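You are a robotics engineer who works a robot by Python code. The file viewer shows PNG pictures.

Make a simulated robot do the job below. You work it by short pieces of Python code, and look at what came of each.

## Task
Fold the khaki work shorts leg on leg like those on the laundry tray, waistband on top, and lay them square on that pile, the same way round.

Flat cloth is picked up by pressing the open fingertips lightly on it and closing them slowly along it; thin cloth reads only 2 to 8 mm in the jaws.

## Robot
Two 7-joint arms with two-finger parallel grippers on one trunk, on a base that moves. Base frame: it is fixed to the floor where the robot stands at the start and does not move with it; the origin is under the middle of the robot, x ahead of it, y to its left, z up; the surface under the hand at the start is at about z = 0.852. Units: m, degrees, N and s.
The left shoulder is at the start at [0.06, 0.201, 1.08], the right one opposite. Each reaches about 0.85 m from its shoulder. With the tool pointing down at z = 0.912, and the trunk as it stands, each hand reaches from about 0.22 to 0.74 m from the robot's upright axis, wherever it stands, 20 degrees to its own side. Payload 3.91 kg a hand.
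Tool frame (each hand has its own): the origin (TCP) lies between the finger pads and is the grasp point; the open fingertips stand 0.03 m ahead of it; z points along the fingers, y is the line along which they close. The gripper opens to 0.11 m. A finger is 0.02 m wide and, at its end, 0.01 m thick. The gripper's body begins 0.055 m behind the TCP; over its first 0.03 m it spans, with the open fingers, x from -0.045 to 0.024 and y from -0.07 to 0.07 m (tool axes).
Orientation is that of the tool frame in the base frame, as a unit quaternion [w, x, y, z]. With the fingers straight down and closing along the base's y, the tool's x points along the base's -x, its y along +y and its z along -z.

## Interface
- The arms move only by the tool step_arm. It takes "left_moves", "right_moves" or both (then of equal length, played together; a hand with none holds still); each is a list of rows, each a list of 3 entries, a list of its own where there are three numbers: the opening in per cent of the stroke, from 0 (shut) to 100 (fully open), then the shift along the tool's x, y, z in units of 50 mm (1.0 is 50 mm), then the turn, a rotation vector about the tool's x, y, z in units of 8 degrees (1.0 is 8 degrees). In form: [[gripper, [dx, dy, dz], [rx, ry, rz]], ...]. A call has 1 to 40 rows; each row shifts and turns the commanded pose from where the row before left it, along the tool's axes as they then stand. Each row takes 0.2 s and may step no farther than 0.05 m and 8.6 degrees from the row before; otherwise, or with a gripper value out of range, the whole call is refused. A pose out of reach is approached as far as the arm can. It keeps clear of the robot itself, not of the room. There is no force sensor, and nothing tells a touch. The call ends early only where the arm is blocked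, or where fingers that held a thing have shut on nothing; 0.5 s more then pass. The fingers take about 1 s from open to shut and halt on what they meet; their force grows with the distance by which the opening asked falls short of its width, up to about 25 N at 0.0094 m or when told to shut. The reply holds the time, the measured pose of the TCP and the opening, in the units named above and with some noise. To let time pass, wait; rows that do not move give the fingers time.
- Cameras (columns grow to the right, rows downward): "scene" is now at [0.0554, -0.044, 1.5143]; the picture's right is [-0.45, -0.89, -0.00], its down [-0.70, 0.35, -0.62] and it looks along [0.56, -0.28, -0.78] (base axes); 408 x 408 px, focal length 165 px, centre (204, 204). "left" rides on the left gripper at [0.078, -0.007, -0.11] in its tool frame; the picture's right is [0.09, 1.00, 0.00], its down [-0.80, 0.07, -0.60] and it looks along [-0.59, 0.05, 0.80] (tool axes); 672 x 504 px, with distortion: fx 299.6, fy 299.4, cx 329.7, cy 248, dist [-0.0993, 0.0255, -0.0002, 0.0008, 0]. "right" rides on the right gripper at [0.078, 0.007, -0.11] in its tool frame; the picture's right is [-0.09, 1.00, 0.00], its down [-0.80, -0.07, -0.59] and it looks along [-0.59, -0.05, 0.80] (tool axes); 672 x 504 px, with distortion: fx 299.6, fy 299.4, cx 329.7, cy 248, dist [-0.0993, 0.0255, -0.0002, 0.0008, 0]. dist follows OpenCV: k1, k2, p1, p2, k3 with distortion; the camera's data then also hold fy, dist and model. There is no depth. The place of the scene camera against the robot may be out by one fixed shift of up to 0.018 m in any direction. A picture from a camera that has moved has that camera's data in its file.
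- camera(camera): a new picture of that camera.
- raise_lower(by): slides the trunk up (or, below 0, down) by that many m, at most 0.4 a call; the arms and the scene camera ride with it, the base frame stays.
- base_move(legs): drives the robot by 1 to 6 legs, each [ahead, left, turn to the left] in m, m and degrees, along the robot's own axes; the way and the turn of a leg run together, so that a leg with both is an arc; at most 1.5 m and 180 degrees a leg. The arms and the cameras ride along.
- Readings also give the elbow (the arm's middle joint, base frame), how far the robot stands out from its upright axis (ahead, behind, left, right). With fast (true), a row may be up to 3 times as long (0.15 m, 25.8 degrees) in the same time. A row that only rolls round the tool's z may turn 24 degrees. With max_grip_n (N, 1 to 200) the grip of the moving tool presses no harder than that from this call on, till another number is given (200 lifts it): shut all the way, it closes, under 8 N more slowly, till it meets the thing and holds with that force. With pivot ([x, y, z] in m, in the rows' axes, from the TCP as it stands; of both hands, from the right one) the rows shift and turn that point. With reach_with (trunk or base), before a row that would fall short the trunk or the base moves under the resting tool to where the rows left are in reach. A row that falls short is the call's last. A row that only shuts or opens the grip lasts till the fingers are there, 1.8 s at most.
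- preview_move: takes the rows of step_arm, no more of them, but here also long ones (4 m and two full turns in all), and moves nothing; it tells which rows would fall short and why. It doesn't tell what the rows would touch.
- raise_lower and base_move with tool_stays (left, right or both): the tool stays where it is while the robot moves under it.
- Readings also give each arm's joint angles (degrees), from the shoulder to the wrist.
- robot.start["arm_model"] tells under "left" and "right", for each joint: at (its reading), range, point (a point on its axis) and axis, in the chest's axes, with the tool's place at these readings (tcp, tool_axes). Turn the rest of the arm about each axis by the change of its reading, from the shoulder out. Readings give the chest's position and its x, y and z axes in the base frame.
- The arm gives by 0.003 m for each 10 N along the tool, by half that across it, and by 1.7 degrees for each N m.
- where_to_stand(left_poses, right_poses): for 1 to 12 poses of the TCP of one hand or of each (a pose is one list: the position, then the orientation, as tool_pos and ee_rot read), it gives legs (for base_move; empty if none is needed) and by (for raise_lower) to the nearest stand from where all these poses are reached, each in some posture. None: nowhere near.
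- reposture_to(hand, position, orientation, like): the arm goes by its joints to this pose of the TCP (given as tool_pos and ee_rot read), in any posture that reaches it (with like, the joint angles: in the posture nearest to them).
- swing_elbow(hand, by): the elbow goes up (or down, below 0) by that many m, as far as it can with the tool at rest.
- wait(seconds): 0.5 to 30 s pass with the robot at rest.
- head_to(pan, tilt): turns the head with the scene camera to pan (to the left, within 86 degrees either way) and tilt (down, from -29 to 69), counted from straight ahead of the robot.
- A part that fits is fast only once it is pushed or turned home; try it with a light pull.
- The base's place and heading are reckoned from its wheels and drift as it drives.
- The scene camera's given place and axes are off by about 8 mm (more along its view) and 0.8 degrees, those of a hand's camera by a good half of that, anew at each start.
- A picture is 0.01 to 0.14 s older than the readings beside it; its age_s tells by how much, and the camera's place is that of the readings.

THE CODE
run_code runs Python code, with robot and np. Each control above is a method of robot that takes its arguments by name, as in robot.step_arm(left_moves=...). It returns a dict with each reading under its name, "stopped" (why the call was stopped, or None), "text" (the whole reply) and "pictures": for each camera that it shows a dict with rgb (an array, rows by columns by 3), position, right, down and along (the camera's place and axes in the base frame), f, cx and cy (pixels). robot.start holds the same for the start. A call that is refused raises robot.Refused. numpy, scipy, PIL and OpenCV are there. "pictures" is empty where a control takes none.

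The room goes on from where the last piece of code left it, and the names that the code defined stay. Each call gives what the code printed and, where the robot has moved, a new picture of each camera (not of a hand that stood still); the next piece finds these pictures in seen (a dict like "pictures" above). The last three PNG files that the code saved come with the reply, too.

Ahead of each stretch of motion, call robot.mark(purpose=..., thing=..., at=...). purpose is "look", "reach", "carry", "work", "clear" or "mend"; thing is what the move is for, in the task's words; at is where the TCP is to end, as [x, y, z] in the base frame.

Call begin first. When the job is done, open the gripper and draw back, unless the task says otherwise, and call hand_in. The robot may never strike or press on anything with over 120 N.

Request:
begin()

```text
The code runs in /workdir/runs/start0.
t: 0.0
left_tool_pos: [0.4444, -0.034, 1.0985]
left_ee_rot: [-0.001, 0.0, 1.0, 0.001]
left_gripper_width: 0.11
left_joint angles: [-40.4, 37.4, -4.2, 79.0, -13.8, 76.4, 41.6]
left_elbow: [0.216, 0.168, 1.378]
right_tool_pos: [0.2887, -0.4264, 1.1007]
right_ee_rot: [0.0, 0.001, 1.0, 0.0]
right_gripper_width: 0.11
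right_joint angles: [31.1, -7.8, 0.8, 106.1, -18.0, 72.0, -26.1]
right_elbow: [0.021, -0.294, 1.403]
trunk travel left (down, up): [-0.524, 0.066]
robot x, y, heading: [0.0026, -0.0034, -0.1]
stands out: [0.5, 0.29, 0.3, 0.5]
chest position: [0.0014, -0.0011, 1.0796]
chest axes: [[1.0, 0.0, -0.0013], [0.0, 1.0, 0.001], [0.0013, -0.001, 1.0]]
head pan, tilt: [-27.0, 51.3]
at 0 s; pictures: scene, right, left
```

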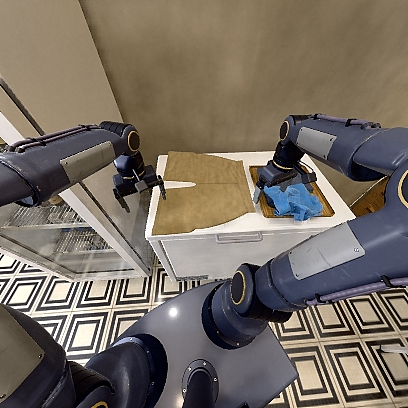

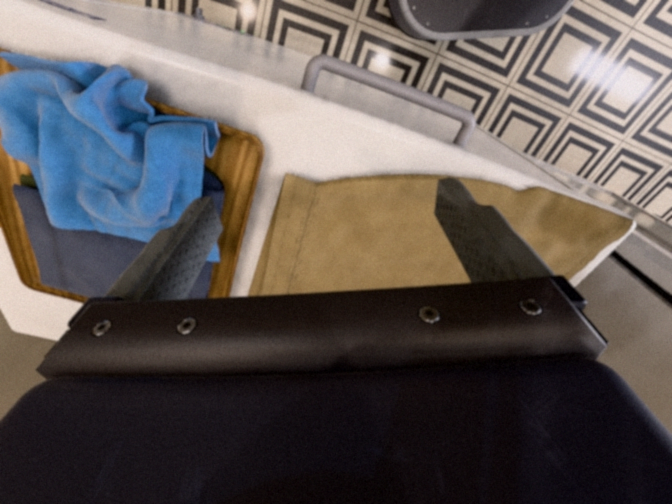

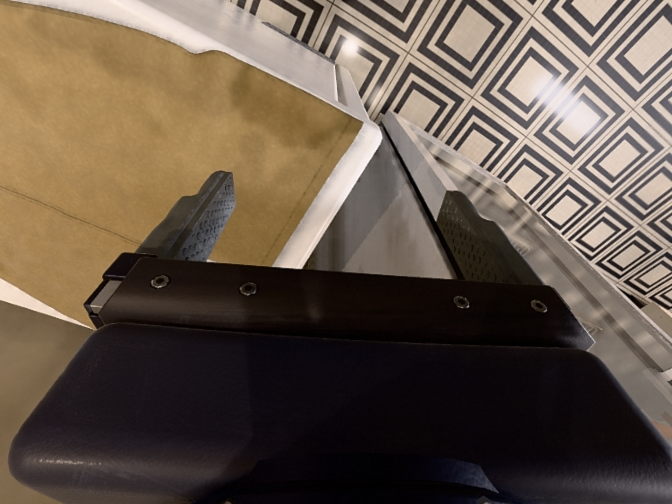

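```python
from PIL import Image
import cv2
S=robot.start
print(S.keys())
for k,p in S['pictures'].items():
    print(k,{a:b for a,b in p.items() if a!='rgb'})
im=S['pictures']['scene']['rgb']
Image.fromarray(im[120:290,120:380]).resize((1300,850),Image.BICUBIC).save('a.png')
Image.fromarray(S['pictures']['right']['rgb']).resize((1344,1008),Image.BICUBIC).save('b.png')
print(S['arm_model'])
```

```text
dict_keys(['stopped', 'text', 't', 'left_tool_pos', 'left_ee_rot', 'left_gripper_width', 'left_joint angles', 'left_elbow', 'right_tool_pos', 'right_ee_rot', 'right_gripper_width', 'right_joint angles', 'right_elbow', 'trunk travel left (down, up)', 'robot x, y, heading', 'stands out', 'chest position', 'chest axes', 'head pan, tilt', 'pictures', 'arm_model'])
scene {'position': array([ 0.0554, -0.044 ,  1.5143]), 'right': array([-4.542e-01, -8.909e-01, -3.000e-04]), 'down': array([-0.6957,  0.3549, -0.6245]), 'along': array([ 0.5565, -0.2834, -0.781 ]), 'f': 165.3, 'cx': 204.0, 'cy': 204.0, 'age_s': 0.072}
right {'position': array([ 0.2096, -0.4202,  1.2105]), 'right': array([0.0881, 0.9961, 0.    ]), 'down': array([ 0.8002, -0.0709,  0.5956]), 'along': array([ 0.5933, -0.0525, -0.8033]), 'f': 299.6, 'cx': 329.7, 'cy': 248.0, 'fy': 299.4, 'dist': array([-0.0993,  0.0255, -0.0002,  0.0008,  0.    ]), 'model': 'radial', 'age_s': 0.068}
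left {'position': array([ 0.3674, -0.0408,  1.2076]), 'right': array([-0.0894,  0.996 ,  0.001 ]), 'down': array([0.8007, 0.0713, 0.5948]), 'along': array([ 0.5924,  0.0539, -0.8039]), 'f': 299.6, 'cx': 329.7, 'cy': 248.0, 'fy': 299.4, 'dist': array([-0.0993,  0.0255, -0.0002,  0.0008,  0.    ]), 'model': 'radial', 'age_s': 0.066}
{'left': {'at': [-40.43, 37.39, -4.16, 78.97, -13.81, 76.37, 41.58], 'range': [[-129.0, 129.0], [-84.0, 118.0], [-147.0, 147.0], [2.0, 152.0], [-164.0, 164.0], [-115.0, 115.0], [-172.0, 172.0]], 'point': [[0.0588, 0.1471, -0.151], [0.0586, 0.2025, 0.0001], [0.1054, 0.1927, 0.0895], [0.2144, 0.1698, 0.2983], [0.287, 0.1054, 0.2749], [0.4413, -0.0316, 0.2253], [0.4414, -0.0317, 0.1553]], 'axis': [[-0.0012, 0.3438, 0.939], [0.6488, 0.7148, -0.2609], [-0.4611, 0.0966, -0.8821], [0.6032, 0.7632, -0.2317], [-0.727, 0.6456, 0.2338], [0.664, 0.7477, 0.0003], [-0.0017, 0.001, 1.0]], 'slides': [False, False, False, False, False, False, False], 'tcp': [0.4416, -0.0318, 0.0203], 'tool_axes': [[-1.0, 0.0004, -0.0017], [0.0004, 1.0, -0.001], [0.0017, -0.001, -1.0]]}, 'right': {'at': [31.14, -7.83, 0.77, 106.13, -18.01, 71.99, -26.13], 'range': [[-129.0, 129.0], [-84.0, 118.0], [-147.0, 147.0], [2.0, 152.0], [-164.0, 164.0], [-115.0, 115.0], [-172.0, 172.0]], 'point': [[0.0588, -0.1453, -0.1507], [0.0586, -0.2004, 0.0005], [0.0467, -0.228, 0.0973], [0.0188, -0.2925, 0.3233], [0.104, -0.3345, 0.2927], [0.2852, -0.4239, 0.2278], [0.2854, -0.424, 0.1578]], 'axis': [[0.0012, 0.342, -0.9397], [0.5168, 0.8043, 0.2934], [-0.1178, -0.2726, 0.9549], [0.5054, 0.8113, 0.294], [0.8539, -0.4211, -0.3058], [0.4422, 0.8969, -0.0004], [0.0029, -0.0019, -1.0]], 'slides': [False, False, False, False, False, False, False], 'tcp': [0.2858, -0.4243, 0.0228], 'tool_axes': [[-1.0,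 0.0019, -0.003], [0.0019, 1.0, -0.0019], [0.0029, -0.0019, -1.0]]}}
at 0 s; pictures: a.png, b.png
```

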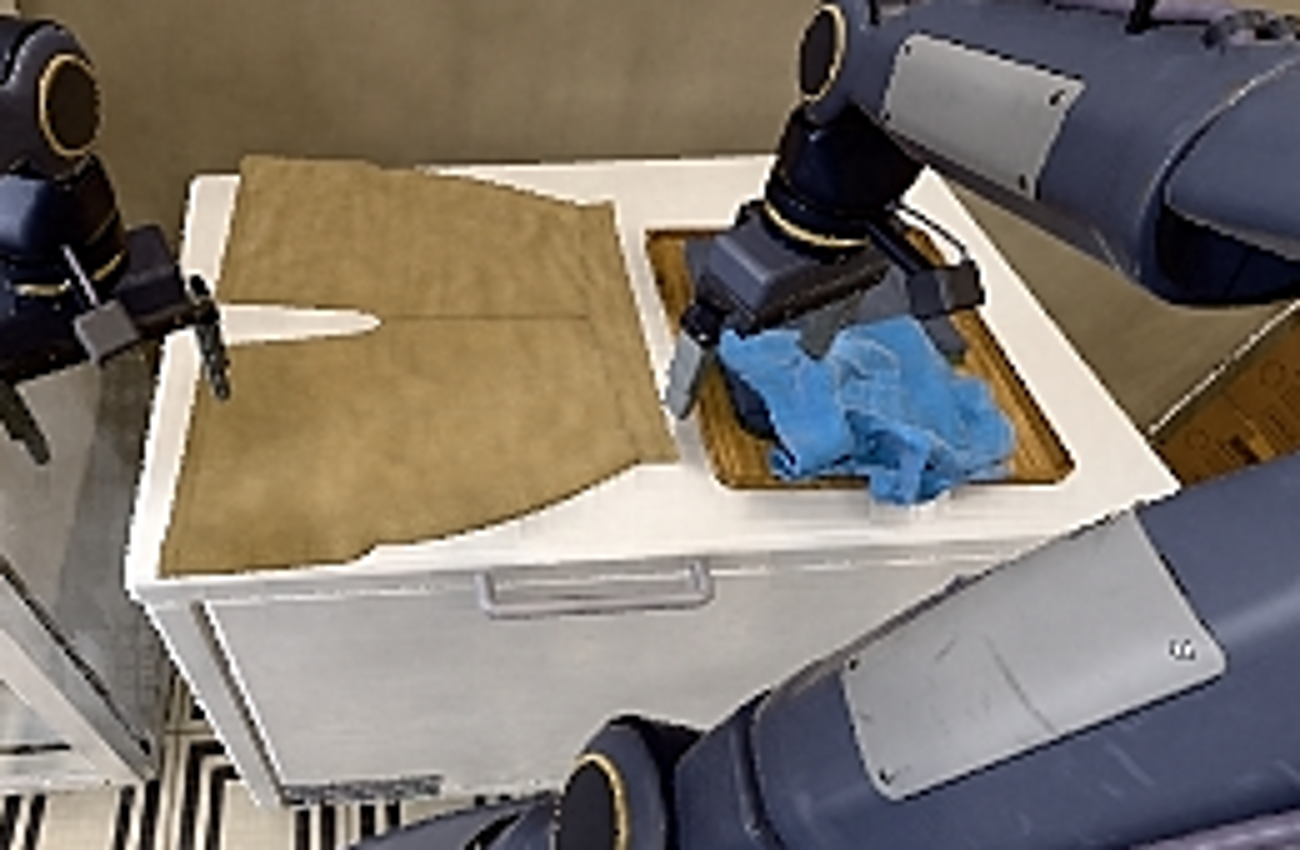

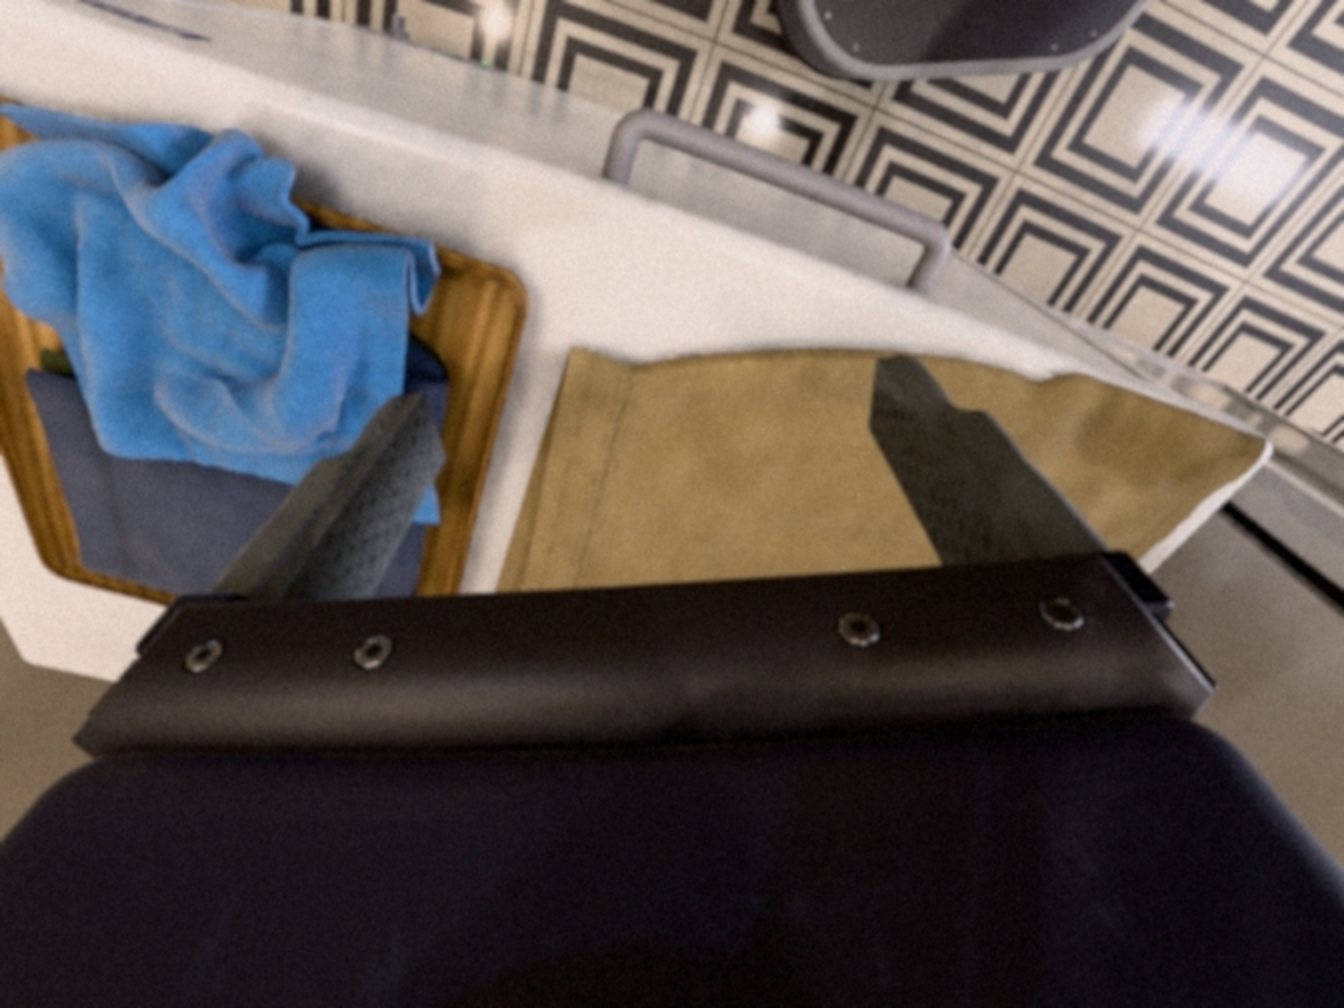

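```python
from scipy.spatial.transform import Rotation as R
def proj(p,P):
    P=np.asarray(P,float); d=P-p['position']
    z=d@p['along']; x=(d@p['right'])/z; y=(d@p['down'])/z
    if 'dist' in p:
        k1,k2,p1,p2,k3=p['dist']; r2=x*x+y*y
        f=1+k1*r2+k2*r2*r2+k3*r2**3
        x,y=x*f+2*p1*x*y+p2*(r2+2*x*x), y*f+p1*(r2+2*y*y)+2*p2*x*y
    u=p['f']*x+p['cx']; v=p.get('fy',p['f'])*y+p['cy']
    u=np.where(z>0.01,u,-1e4)
    return np.stack([u,v],-1)
def ray(p,uv):
    x=(uv[0]-p['cx'])/p['f']; y=(uv[1]-p['cy'])/p.get('fy',p['f'])
    if 'dist' in p:
        k1,k2,p1,p2,k3=p['dist']; x0,y0=x,y
        for _ in range(30):
            r2=x*x+y*y; f=1+k1*r2+k2*r2*r2+k3*r2**3
            x,y=(x0-2*p1*x*y-p2*(r2+2*x*x))/f,(y0-p1*(r2+2*y*y)-2*p2*x*y)/f
    d=p['right']*x+p['down']*y+p['along']; return d/np.linalg.norm(d)
def unp(p,uv,z=0.852):
    d=ray(p,uv); t=(z-p['position'][2])/d[2]; return p['position']+t*d
def tri(obs):
    A=np.zeros((3,3));b=np.zeros(3)
    for p,uv in obs:
        d=ray(p,uv);M=np.eye(3)-np.outer(d,d);A+=M;b+=M@p['position']
    X=np.linalg.solve(A,b)
    return X,[np.round(proj(p,X)-uv,1) for p,uv in obs]
sc=S['pictures']['scene']; rr=S['pictures']['right']; ll=S['pictures']['left']
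for n,uv in dict(FL=(127,578),BL=(192,177),BR=(920,152),FR=(1180,487)).items():
    print(n,unp(sc,(uv[0]/5+120-.5,uv[1]/5+120-.5)))
```

```text
FL [0.48887912 0.03111936 0.852     ]
BL [ 1.04517023 -0.20012384  0.852     ]
BR [ 0.64191579 -1.11855054  0.852     ]
FR [ 0.12396416 -0.89957443  0.852     ]
at 0 s; pictures: none, as the robot has not moved
```

```python
TH=np.radians(-22)
A=np.array([np.cos(TH),np.sin(TH),0]);B=np.array([-np.sin(TH),np.cos(TH),0]);Z=np.array([0,0,1.])
def W(a,b,z=0.852): return a*A+b*B+z*Z
def T(P): P=np.asarray(P); return np.array([P@A,P@B,P[2]])
def ortho(p,z=0.852,a=(0.35,1.15),b=(-0.9,0.3),s=1100,grid=True):
    H=int((a[1]-a[0])*s);Wd=int((b[1]-b[0])*s)
    aa=a[1]-(np.arange(H)+.5)/s; bb=b[1]-(np.arange(Wd)+.5)/s
    P=aa[:,None,None]*A+bb[None,:,None]*B+z*Z
    uv=proj(p,P).astype(np.float32)
    d=P-p['position']; r2=((d@p['right'])**2+(d@p['down'])**2)/(d@p['along'])**2
    uv[r2>4]=-1e4
    o=cv2.remap(np.ascontiguousarray(p['rgb']),uv[...,0],uv[...,1],cv2.INTER_CUBIC)
    if grid:
        g=o.copy()
        for x in np.arange(np.ceil(a[0]*10)/10,a[1],0.1):
            r=int((a[1]-x)*s);cv2.line(g,(0,r),(Wd,r),(255,0,0),1);cv2.putText(o,'%.1f'%x,(2,r-2),0,0.5,(255,255,0),1)
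        for y in np.arange(np.ceil(b[0]*10)/10,b[1],0.1):
            c=int((b[1]-y)*s);cv2.line(g,(c,0),(c,H),(255,0,0),1);cv2.putText(o,'%.1f'%y,(c+2,14),0,0.5,(255,255,0),1)
        o=cv2.addWeighted(o,0.7,g,0.3,0)
    return o
Image.fromarray(ortho(sc)).save('a.png');Image.fromarray(ortho(rr)).save('b.png');Image.fromarray(ortho(ll)).save('c.png')
```

```text
at 0 s; pictures: a.png, b.png, c.png
```

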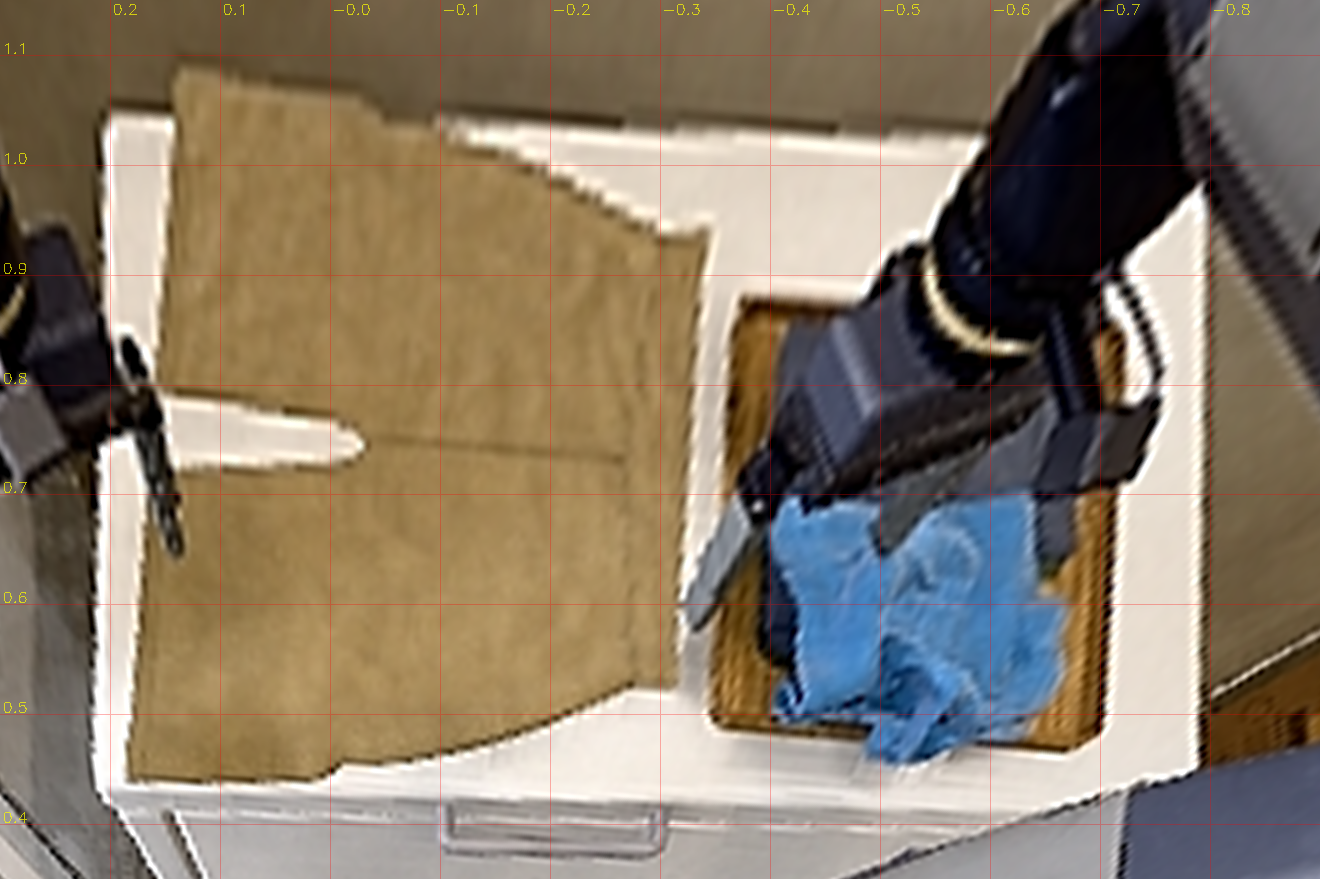

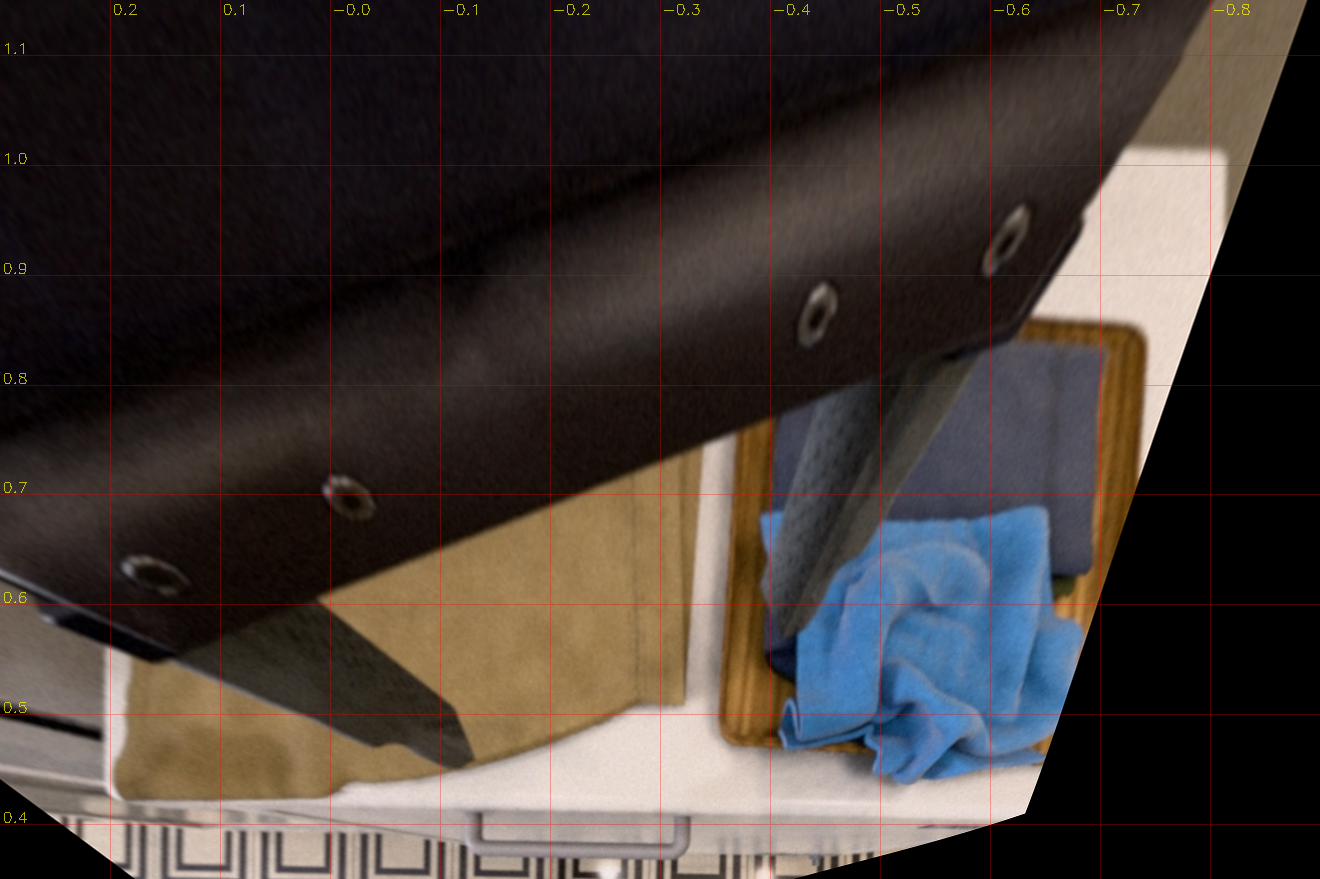

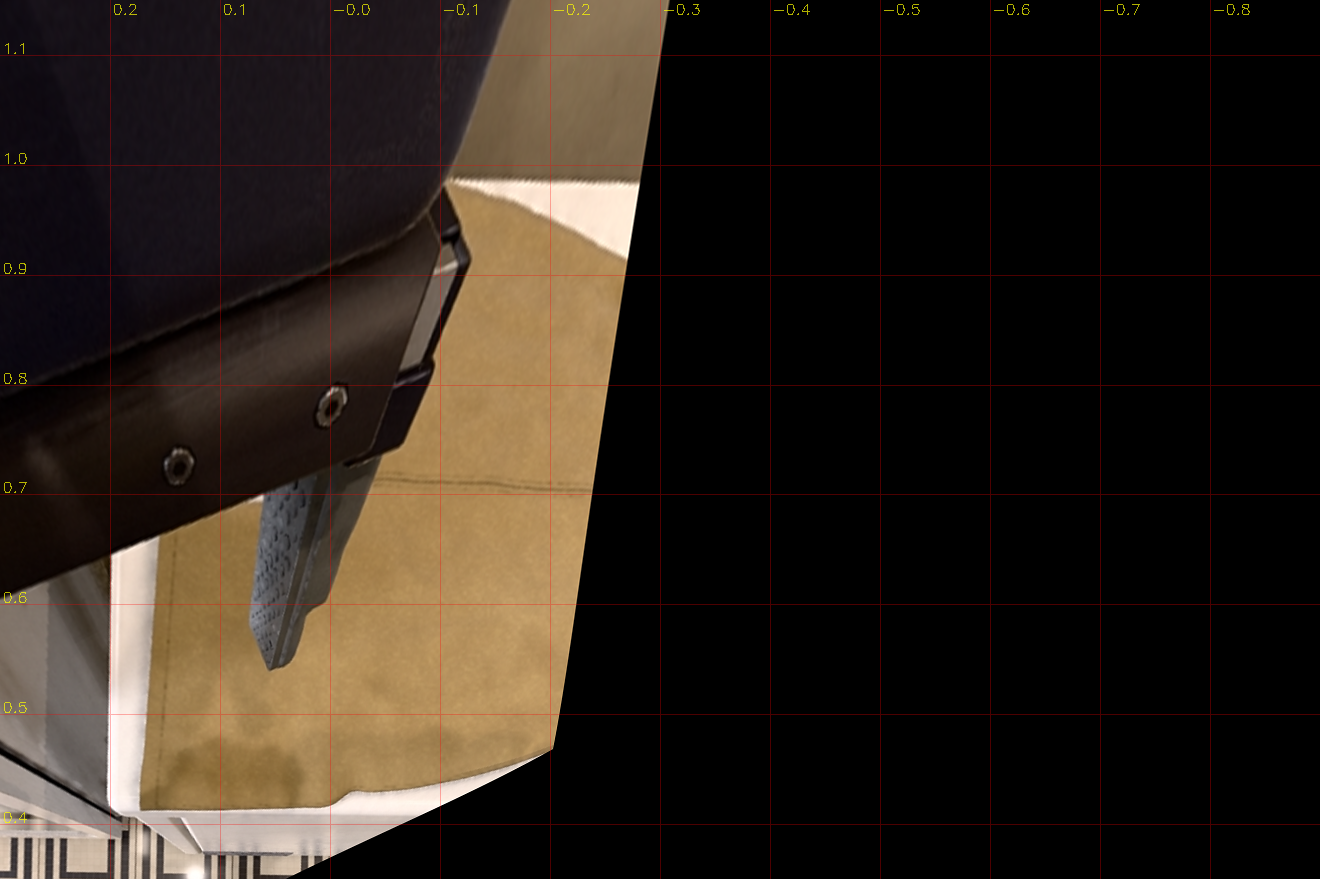

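```python
ims=[]
for z in (0.0,0.25):
    ims.append(np.hstack([ortho(p,z=z,a=(-0.3,0.7),b=(-0.5,0.5),s=500) for p in (sc,rr)]))
Image.fromarray(np.vstack(ims)).save('a.png')
Image.fromarray(sc['rgb']).resize((1224,1224),Image.BICUBIC).save('b.png')
# average several pictures for less grain
def avg(cam,n=6):
    ps=[robot.camera(camera=cam)['pictures'][cam] for _ in range(n)]
    p=dict(ps[-1]); p['rgb']=np.mean([q['rgb'].astype(float) for q in ps],0).round().astype(np.uint8); return p
rr=avg('right');sc=avg('scene');ll=avg('left')
Image.fromarray(rr['rgb'][30:350,0:320]).resize((1120,1120),Image.BICUBIC).save('c.png')
print(robot.camera(camera='scene')['text'])
```

```text
taken
at 0 s; pictures: a.png, b.png, c.png
```

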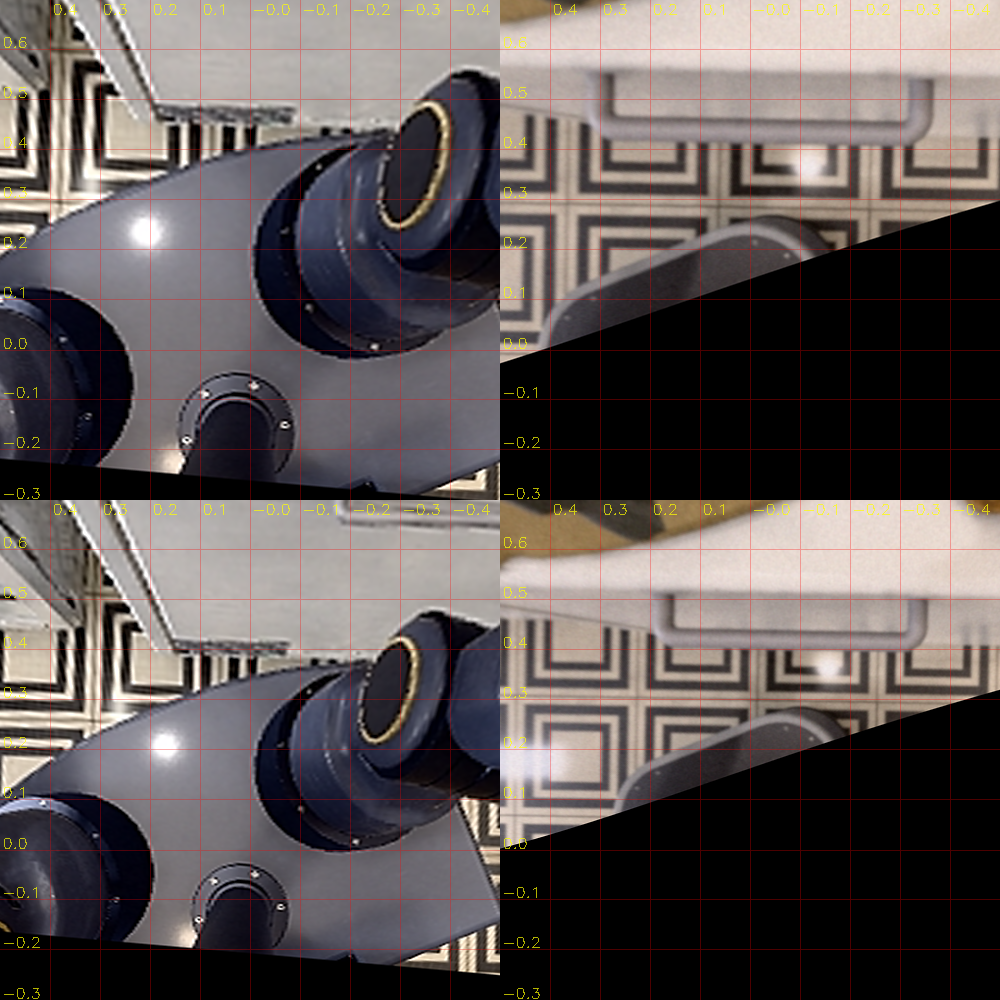

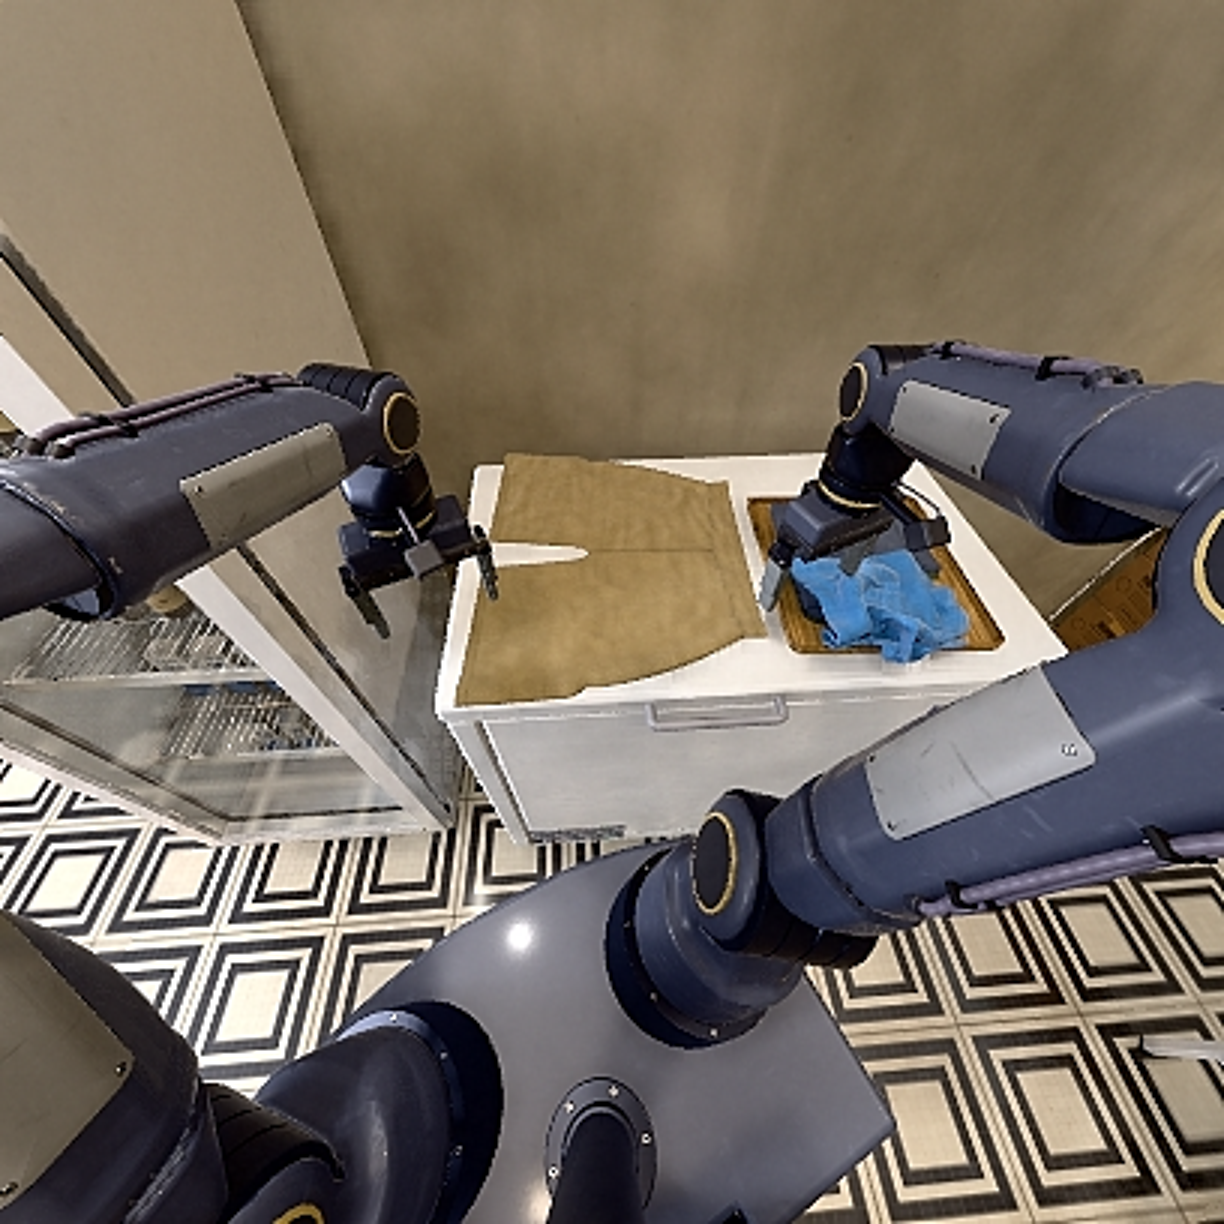

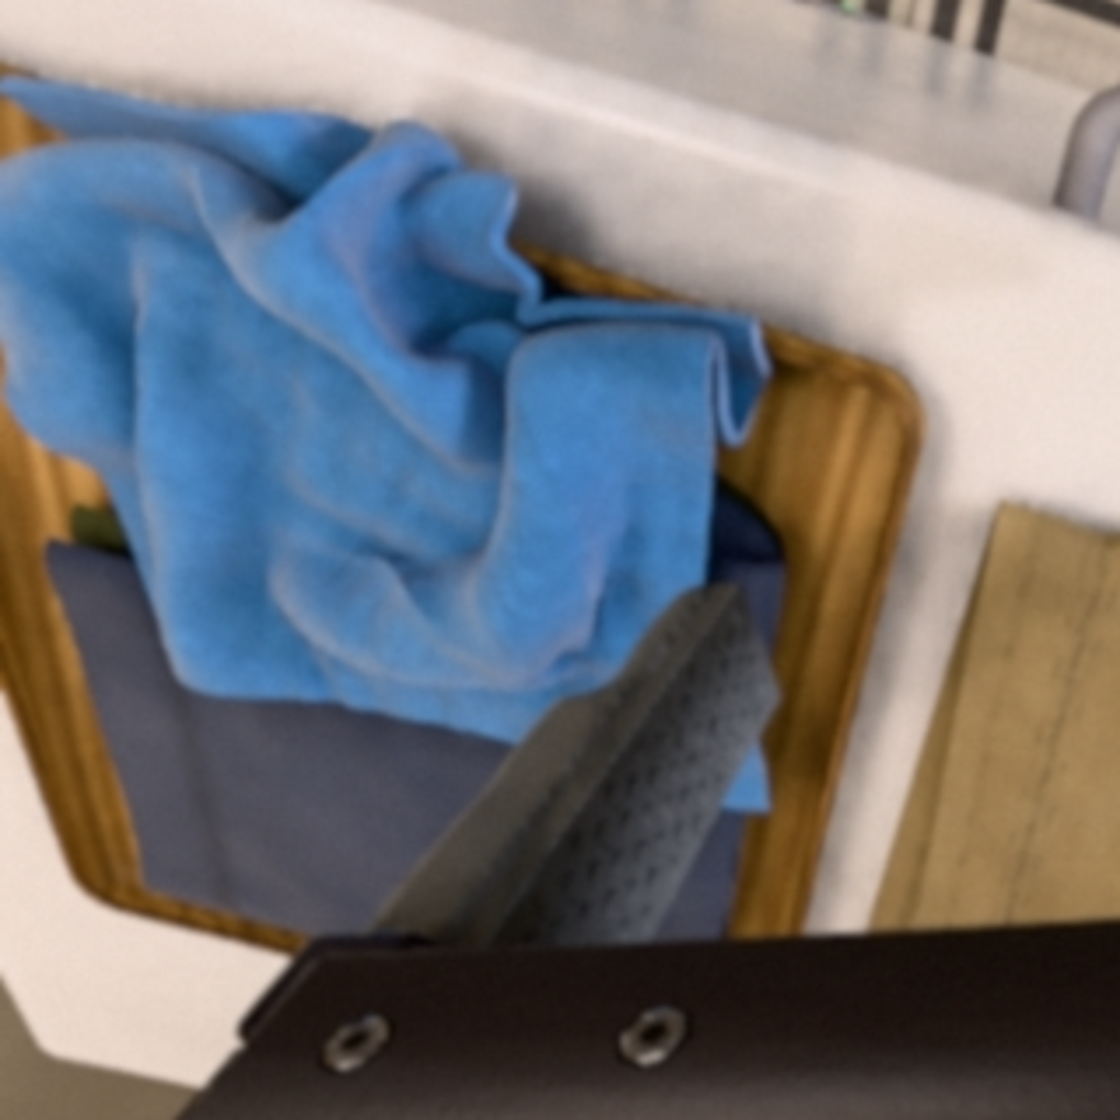

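```python
np.set_printoptions(precision=3,suppress=True)
for z in (0.05,0.15,0.3,0.4):
    print(z,[unp(rr,uv,z)[:2] for uv in [(390,3),(400,27),(425,39),(480,37),(535,32),(560,17),(571,2)]])
print('chest',[unp(sc,np.array(uv)/3,0.93)[:2] for uv in [(330,1035),(450,935),(560,872),(670,843),(890,1135)]])
# fridge side / wall
for uv in [(452,826)]: print('fridge foot',T(unp(sc,np.array(uv)/3,0.03)))
for uv in [(530,841),(620,838)]: print('cab foot',T(unp(sc,np.array(uv)/3,0.02)))
for uv in [(370,365),(240,10)]:
    d=T(ray(sc,np.array(uv)/3));c=T(sc['position']);t=(0.35-c[1])/d[1];print('wall',c+t*d)
# handle
print([ (T(x),e) for x,e in [tri([(sc,(705/5+120-.5,602/5+120-.5)),(rr,(318,60))]),tri([(sc,(490/5+120-.5,610/5+120-.5)),(rr,(470,118))])]])
# tray corners, pile corner
print([ (T(x),e) for x,e in [tri([(sc,(722/5+120-.5,486/5+120-.5)),(rr,(259,138))]),tri([(sc,(679/5+120-.5,462/5+120-.5)),(rr,(286,174))]),tri([(sc,(160/5+120-.5,575/5+120-.5)),(ll,(363,121))])]])
import inspect
print([m for m in dir(robot) if not m.startswith('_')])
```

```text
0.05 [array([ 0.134, -0.225]), array([ 0.201, -0.192]), array([ 0.24 , -0.108]), array([0.244, 0.075]), array([0.239, 0.259]), array([0.201, 0.331]), array([0.164, 0.353])]
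0.15 [array([ 0.14 , -0.242]), array([ 0.202, -0.212]), array([ 0.238, -0.135]), array([0.241, 0.033]), array([0.236, 0.201]), array([0.202, 0.266]), array([0.168, 0.286])]
0.3 [array([ 0.15 , -0.267]), array([ 0.203, -0.241]), array([ 0.234, -0.175]), array([ 0.237, -0.031]), array([0.232, 0.113]), array([0.203, 0.169]), array([0.174, 0.186])]
0.4 [array([ 0.157, -0.284]), array([ 0.204, -0.261]), array([ 0.231, -0.202]), array([ 0.234, -0.074]), array([0.23 , 0.054]), array([0.204, 0.104]), array([0.178, 0.12 ])]
chest [array([0.154, 0.19 ]), array([0.179, 0.073]), array([ 0.182, -0.046]), array([ 0.153, -0.165]), array([-0.12, -0.21])]
fridge foot [0.512 0.399 0.03 ]
cab foot [0.455 0.178 0.02 ]
cab foot [ 0.441 -0.075  0.02 ]
wall [1.047 0.35  1.077]
wall [1.058 0.35  1.501]
[(array([ 0.383, -0.312,  0.821]), [array([1.4, 0.9]), array([2.9, 6. ])]), (array([ 0.388, -0.114,  0.825]), [array([1.1, 1.5]), array([0.9, 6.7])])]
[(array([ 0.485, -0.355,  0.848]), [array([1.8, 1.5]), array([4.1, 8.4])]), (array([ 0.518, -0.318,  0.849]), [array([0.8, 1.1]), array([1.3, 5.3])]), (array([0.4  , 0.158, 0.927]), [array([ 0.5, -0.1]), array([1.9, 0.5])])]
['Refused', 'start']
at 0 s; pictures: none, as the robot has not moved
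```

```python
last=robot.start
def q2R(q): return R.from_quat([q[1],q[2],q[3],q[0]])
def R2q(r): x,y,z,w=r.as_quat(); return [w,x,y,z]
def leg_to(a,b,head_deg,cur):
    x,y,h=cur['robot x, y, heading']; h=np.radians(h)
    tgt=W(a,b,0)[:2]; d=tgt-np.array([x,y]); dth=np.radians(head_deg)-h
    dl=np.array([[np.cos(h),np.sin(h)],[-np.sin(h),np.cos(h)]])@d
    return dl,dth
dl,dth=leg_to(0.135,-0.10,-22,last)
print(dl,np.degrees(dth))
# two readings of a leg: end point in the start axes, or an arc of constant body speeds
V=np.array([[np.sin(dth),-(1-np.cos(dth))],[1-np.cos(dth),np.sin(dth)]])/dth
arc=np.linalg.solve(V,dl); print('arc leg',arc,'if end point:',T(np.r_[arc+np.array([0.0026,-0.0034]),0]))
robot.mark(purpose='reach',thing='khaki work shorts',at=W(0.58,-0.13,1.1).tolist())
last=robot.base_move(legs=[[float(arc[0]),float(arc[1]),float(np.degrees(dth))]])
print(last['text']); print(T(np.r_[last['robot x, y, heading'][:2],0]))
```

```text
[ 0.085 -0.14 ] -21.9
arc leg [ 0.111 -0.122] if end point: [ 0.152 -0.073  0.   ]
t: 1.9
left_tool_pos: [0.484, -0.3386, 1.0982]
left_ee_rot: [-0.001, 0.192, 0.981, 0.002]
left_gripper_width: 0.11
left_joint angles: [-40.4, 37.5, -4.2, 78.9, -13.8, 76.5, 41.6]
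left_elbow: [0.349, -0.065, 1.378]
right_tool_pos: [0.1919, -0.6434, 1.1003]
right_ee_rot: [-0.001, 0.193, 0.981, 0.001]
right_gripper_width: 0.11
right_joint angles: [31.1, -7.8, 0.7, 106.1, -18.0, 72.1, -26.2]
right_elbow: [-0.006, -0.42, 1.403]
trunk travel left (down, up): [-0.524, 0.066]
robot x, y, heading: [0.0853, -0.1414, -22.0]
stands out: [0.5, 0.29, 0.3, 0.5]
chest position: [0.0859, -0.1411, 1.0796]
chest axes: [[0.9264, -0.3764, -0.0014], [0.3764, 0.9264, 0.0013], [0.0009, -0.0017, 1.0]]
head pan, tilt: [-27.0, 51.3]
[ 0.132 -0.099  0.   ]
at 2 s; pictures: scene, right, left
```

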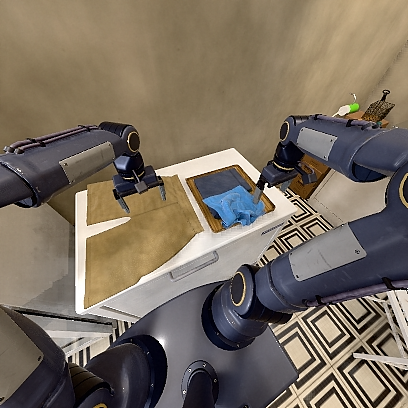

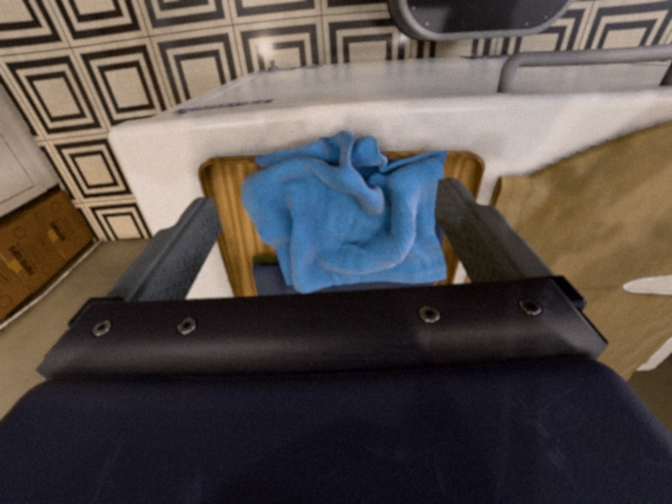

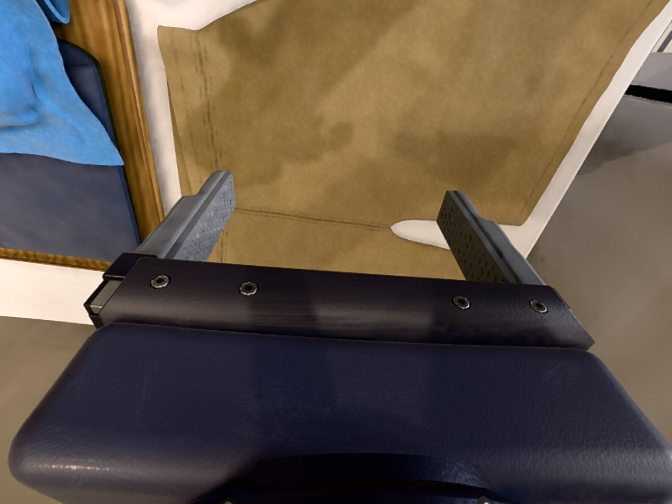

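```python
sc0,rr0,ll0=sc,rr,ll
rr=avg('right');sc=avg('scene');ll=avg('left')
sc1,rr1,ll1=sc,rr,ll
Image.fromarray(ortho(sc)).save('a.png');Image.fromarray(ortho(rr)).save('b.png');Image.fromarray(ortho(ll)).save('c.png')
```

```text
at 2 s; pictures: a.png, b.png, c.png
```

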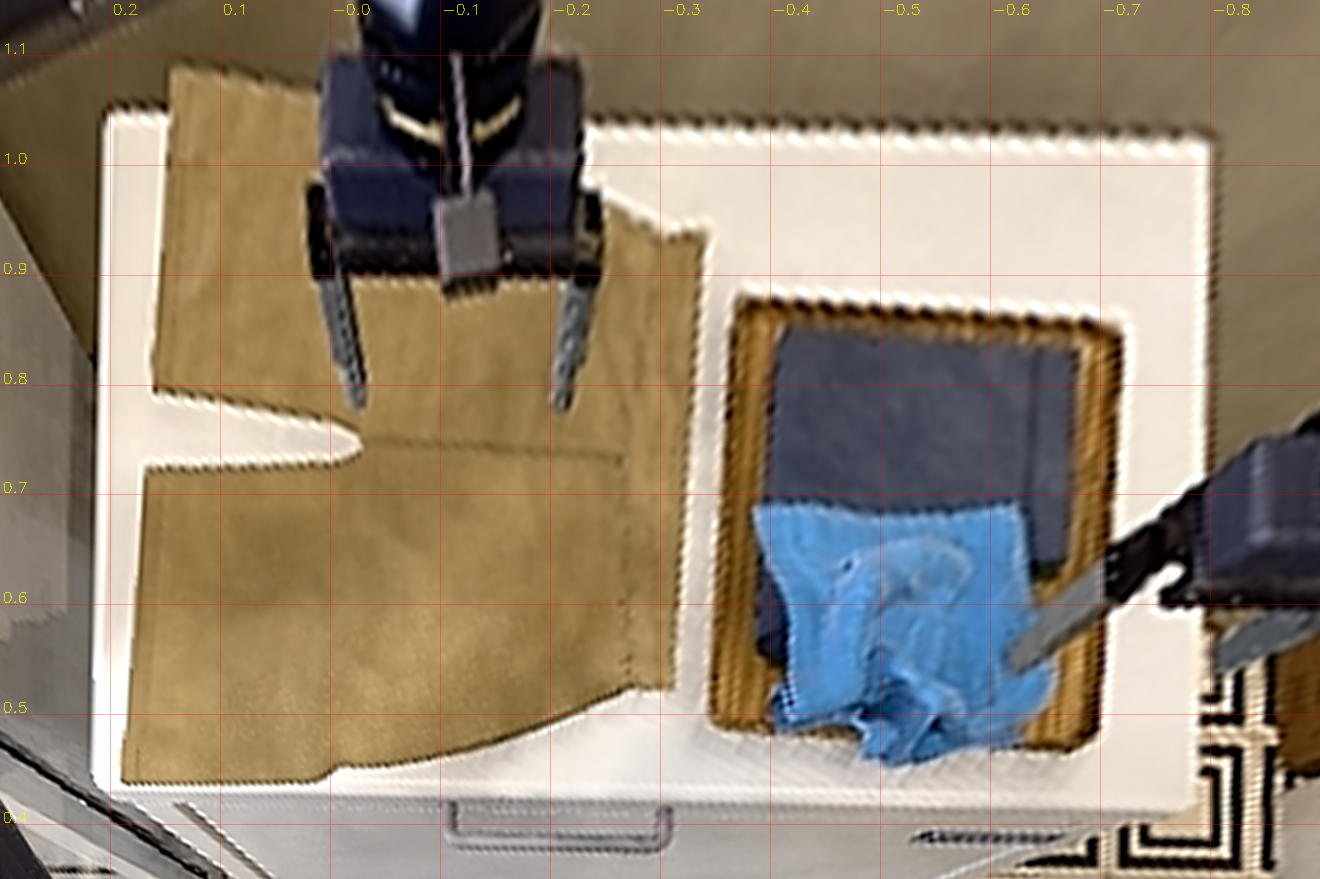

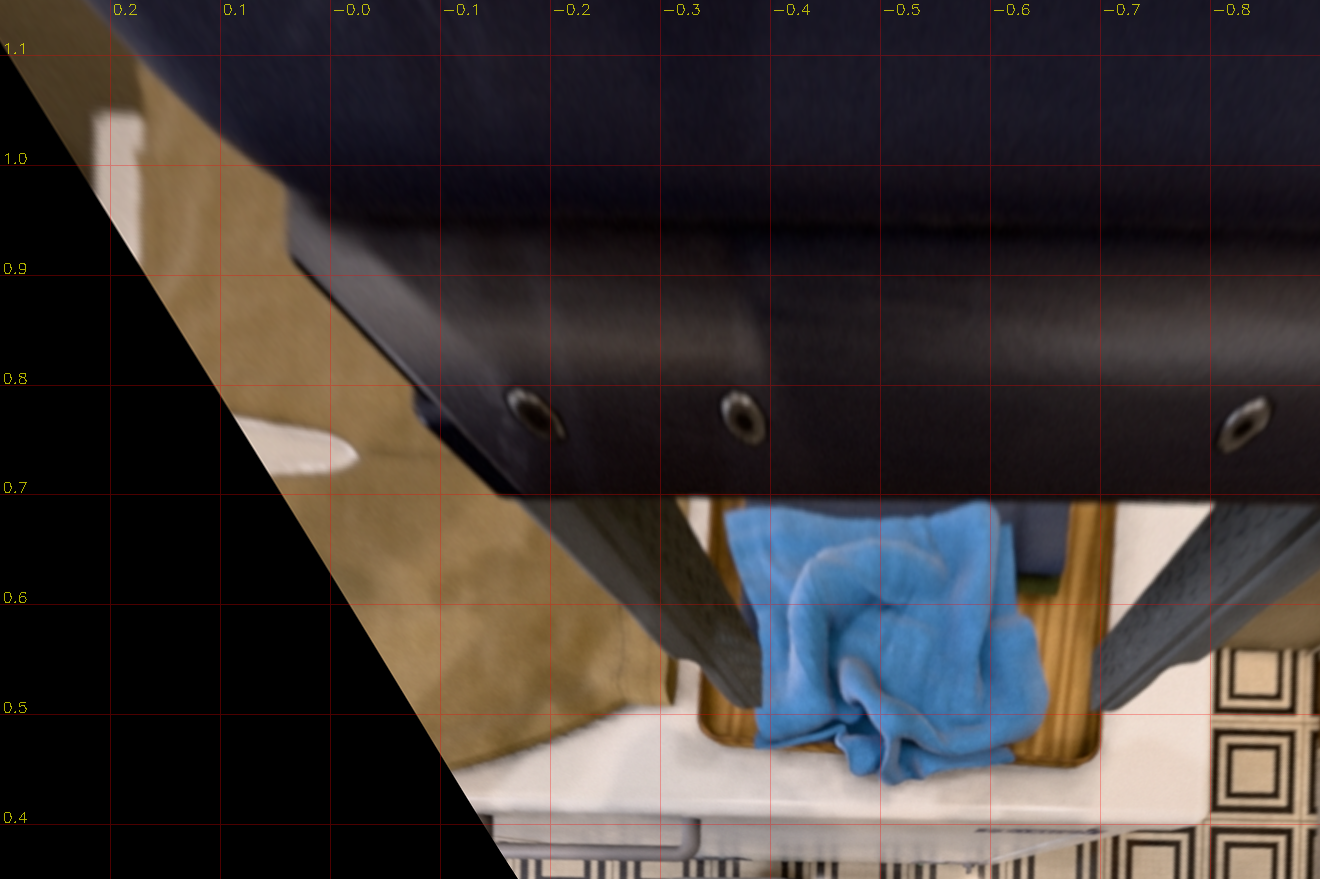

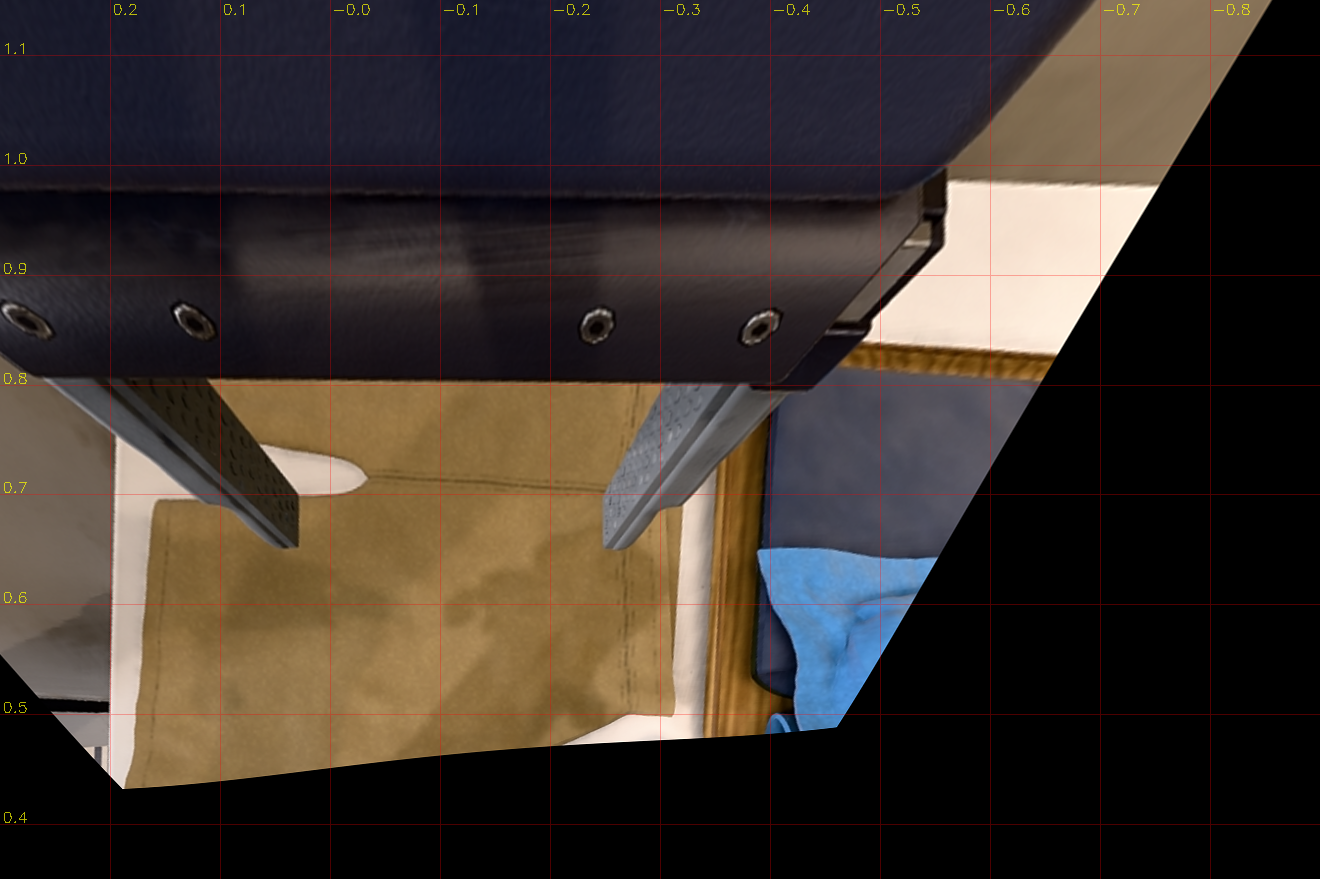

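```python
def crop(p,c,h=30,k=6,marks=()):
    x0,y0=int(c[0]-h),int(c[1]-h)
    im=cv2.resize(p['rgb'][y0:y0+2*h,x0:x0+2*h],None,fx=k,fy=k,interpolation=cv2.INTER_CUBIC)
    im=np.clip((im/255.)**0.7*255,0,255).astype(np.uint8).copy()
    for m in marks: cv2.drawMarker(im,(int((m[0]-x0+.5)*k),int((m[1]-y0+.5)*k)),(255,0,0),cv2.MARKER_CROSS,9,1)
    cv2.putText(im,'%d,%d'%(x0,y0),(2,14),0,0.5,(255,255,0),1)
    return im
def tips(rd,h):
    Rt=q2R(rd[h+'_ee_rot']);P=np.array(rd[h+'_tool_pos']);w=rd[h+'_gripper_width']/2
    return [[P+Rt.apply([x,s*(w+t),0.03]) for x in(-0.01,0.01) for t in (0,0.01)] for s in(-1,1)]
rows=[]
r=[]
for h,p in (('left',ll1),('right',rr1)):
    for t in tips(last,h):
        uv=proj(p,np.array(t));r.append(crop(p,uv.mean(0),30,6,uv))
rows.append(np.hstack(r));r=[]
for h in ('left','right'):
    for t in tips(last,h):
        uv=proj(sc1,np.array(t));r.append(crop(sc1,uv.mean(0),15,12,uv))
rows.append(np.hstack(r))
Image.fromarray(np.vstack(rows)).save('a.png')
Image.fromarray(sc1['rgb'][135:320,60:310]).resize((1500,1110),Image.BICUBIC).save('b.png')
```

```text
at 2 s; pictures: a.png, b.png
```

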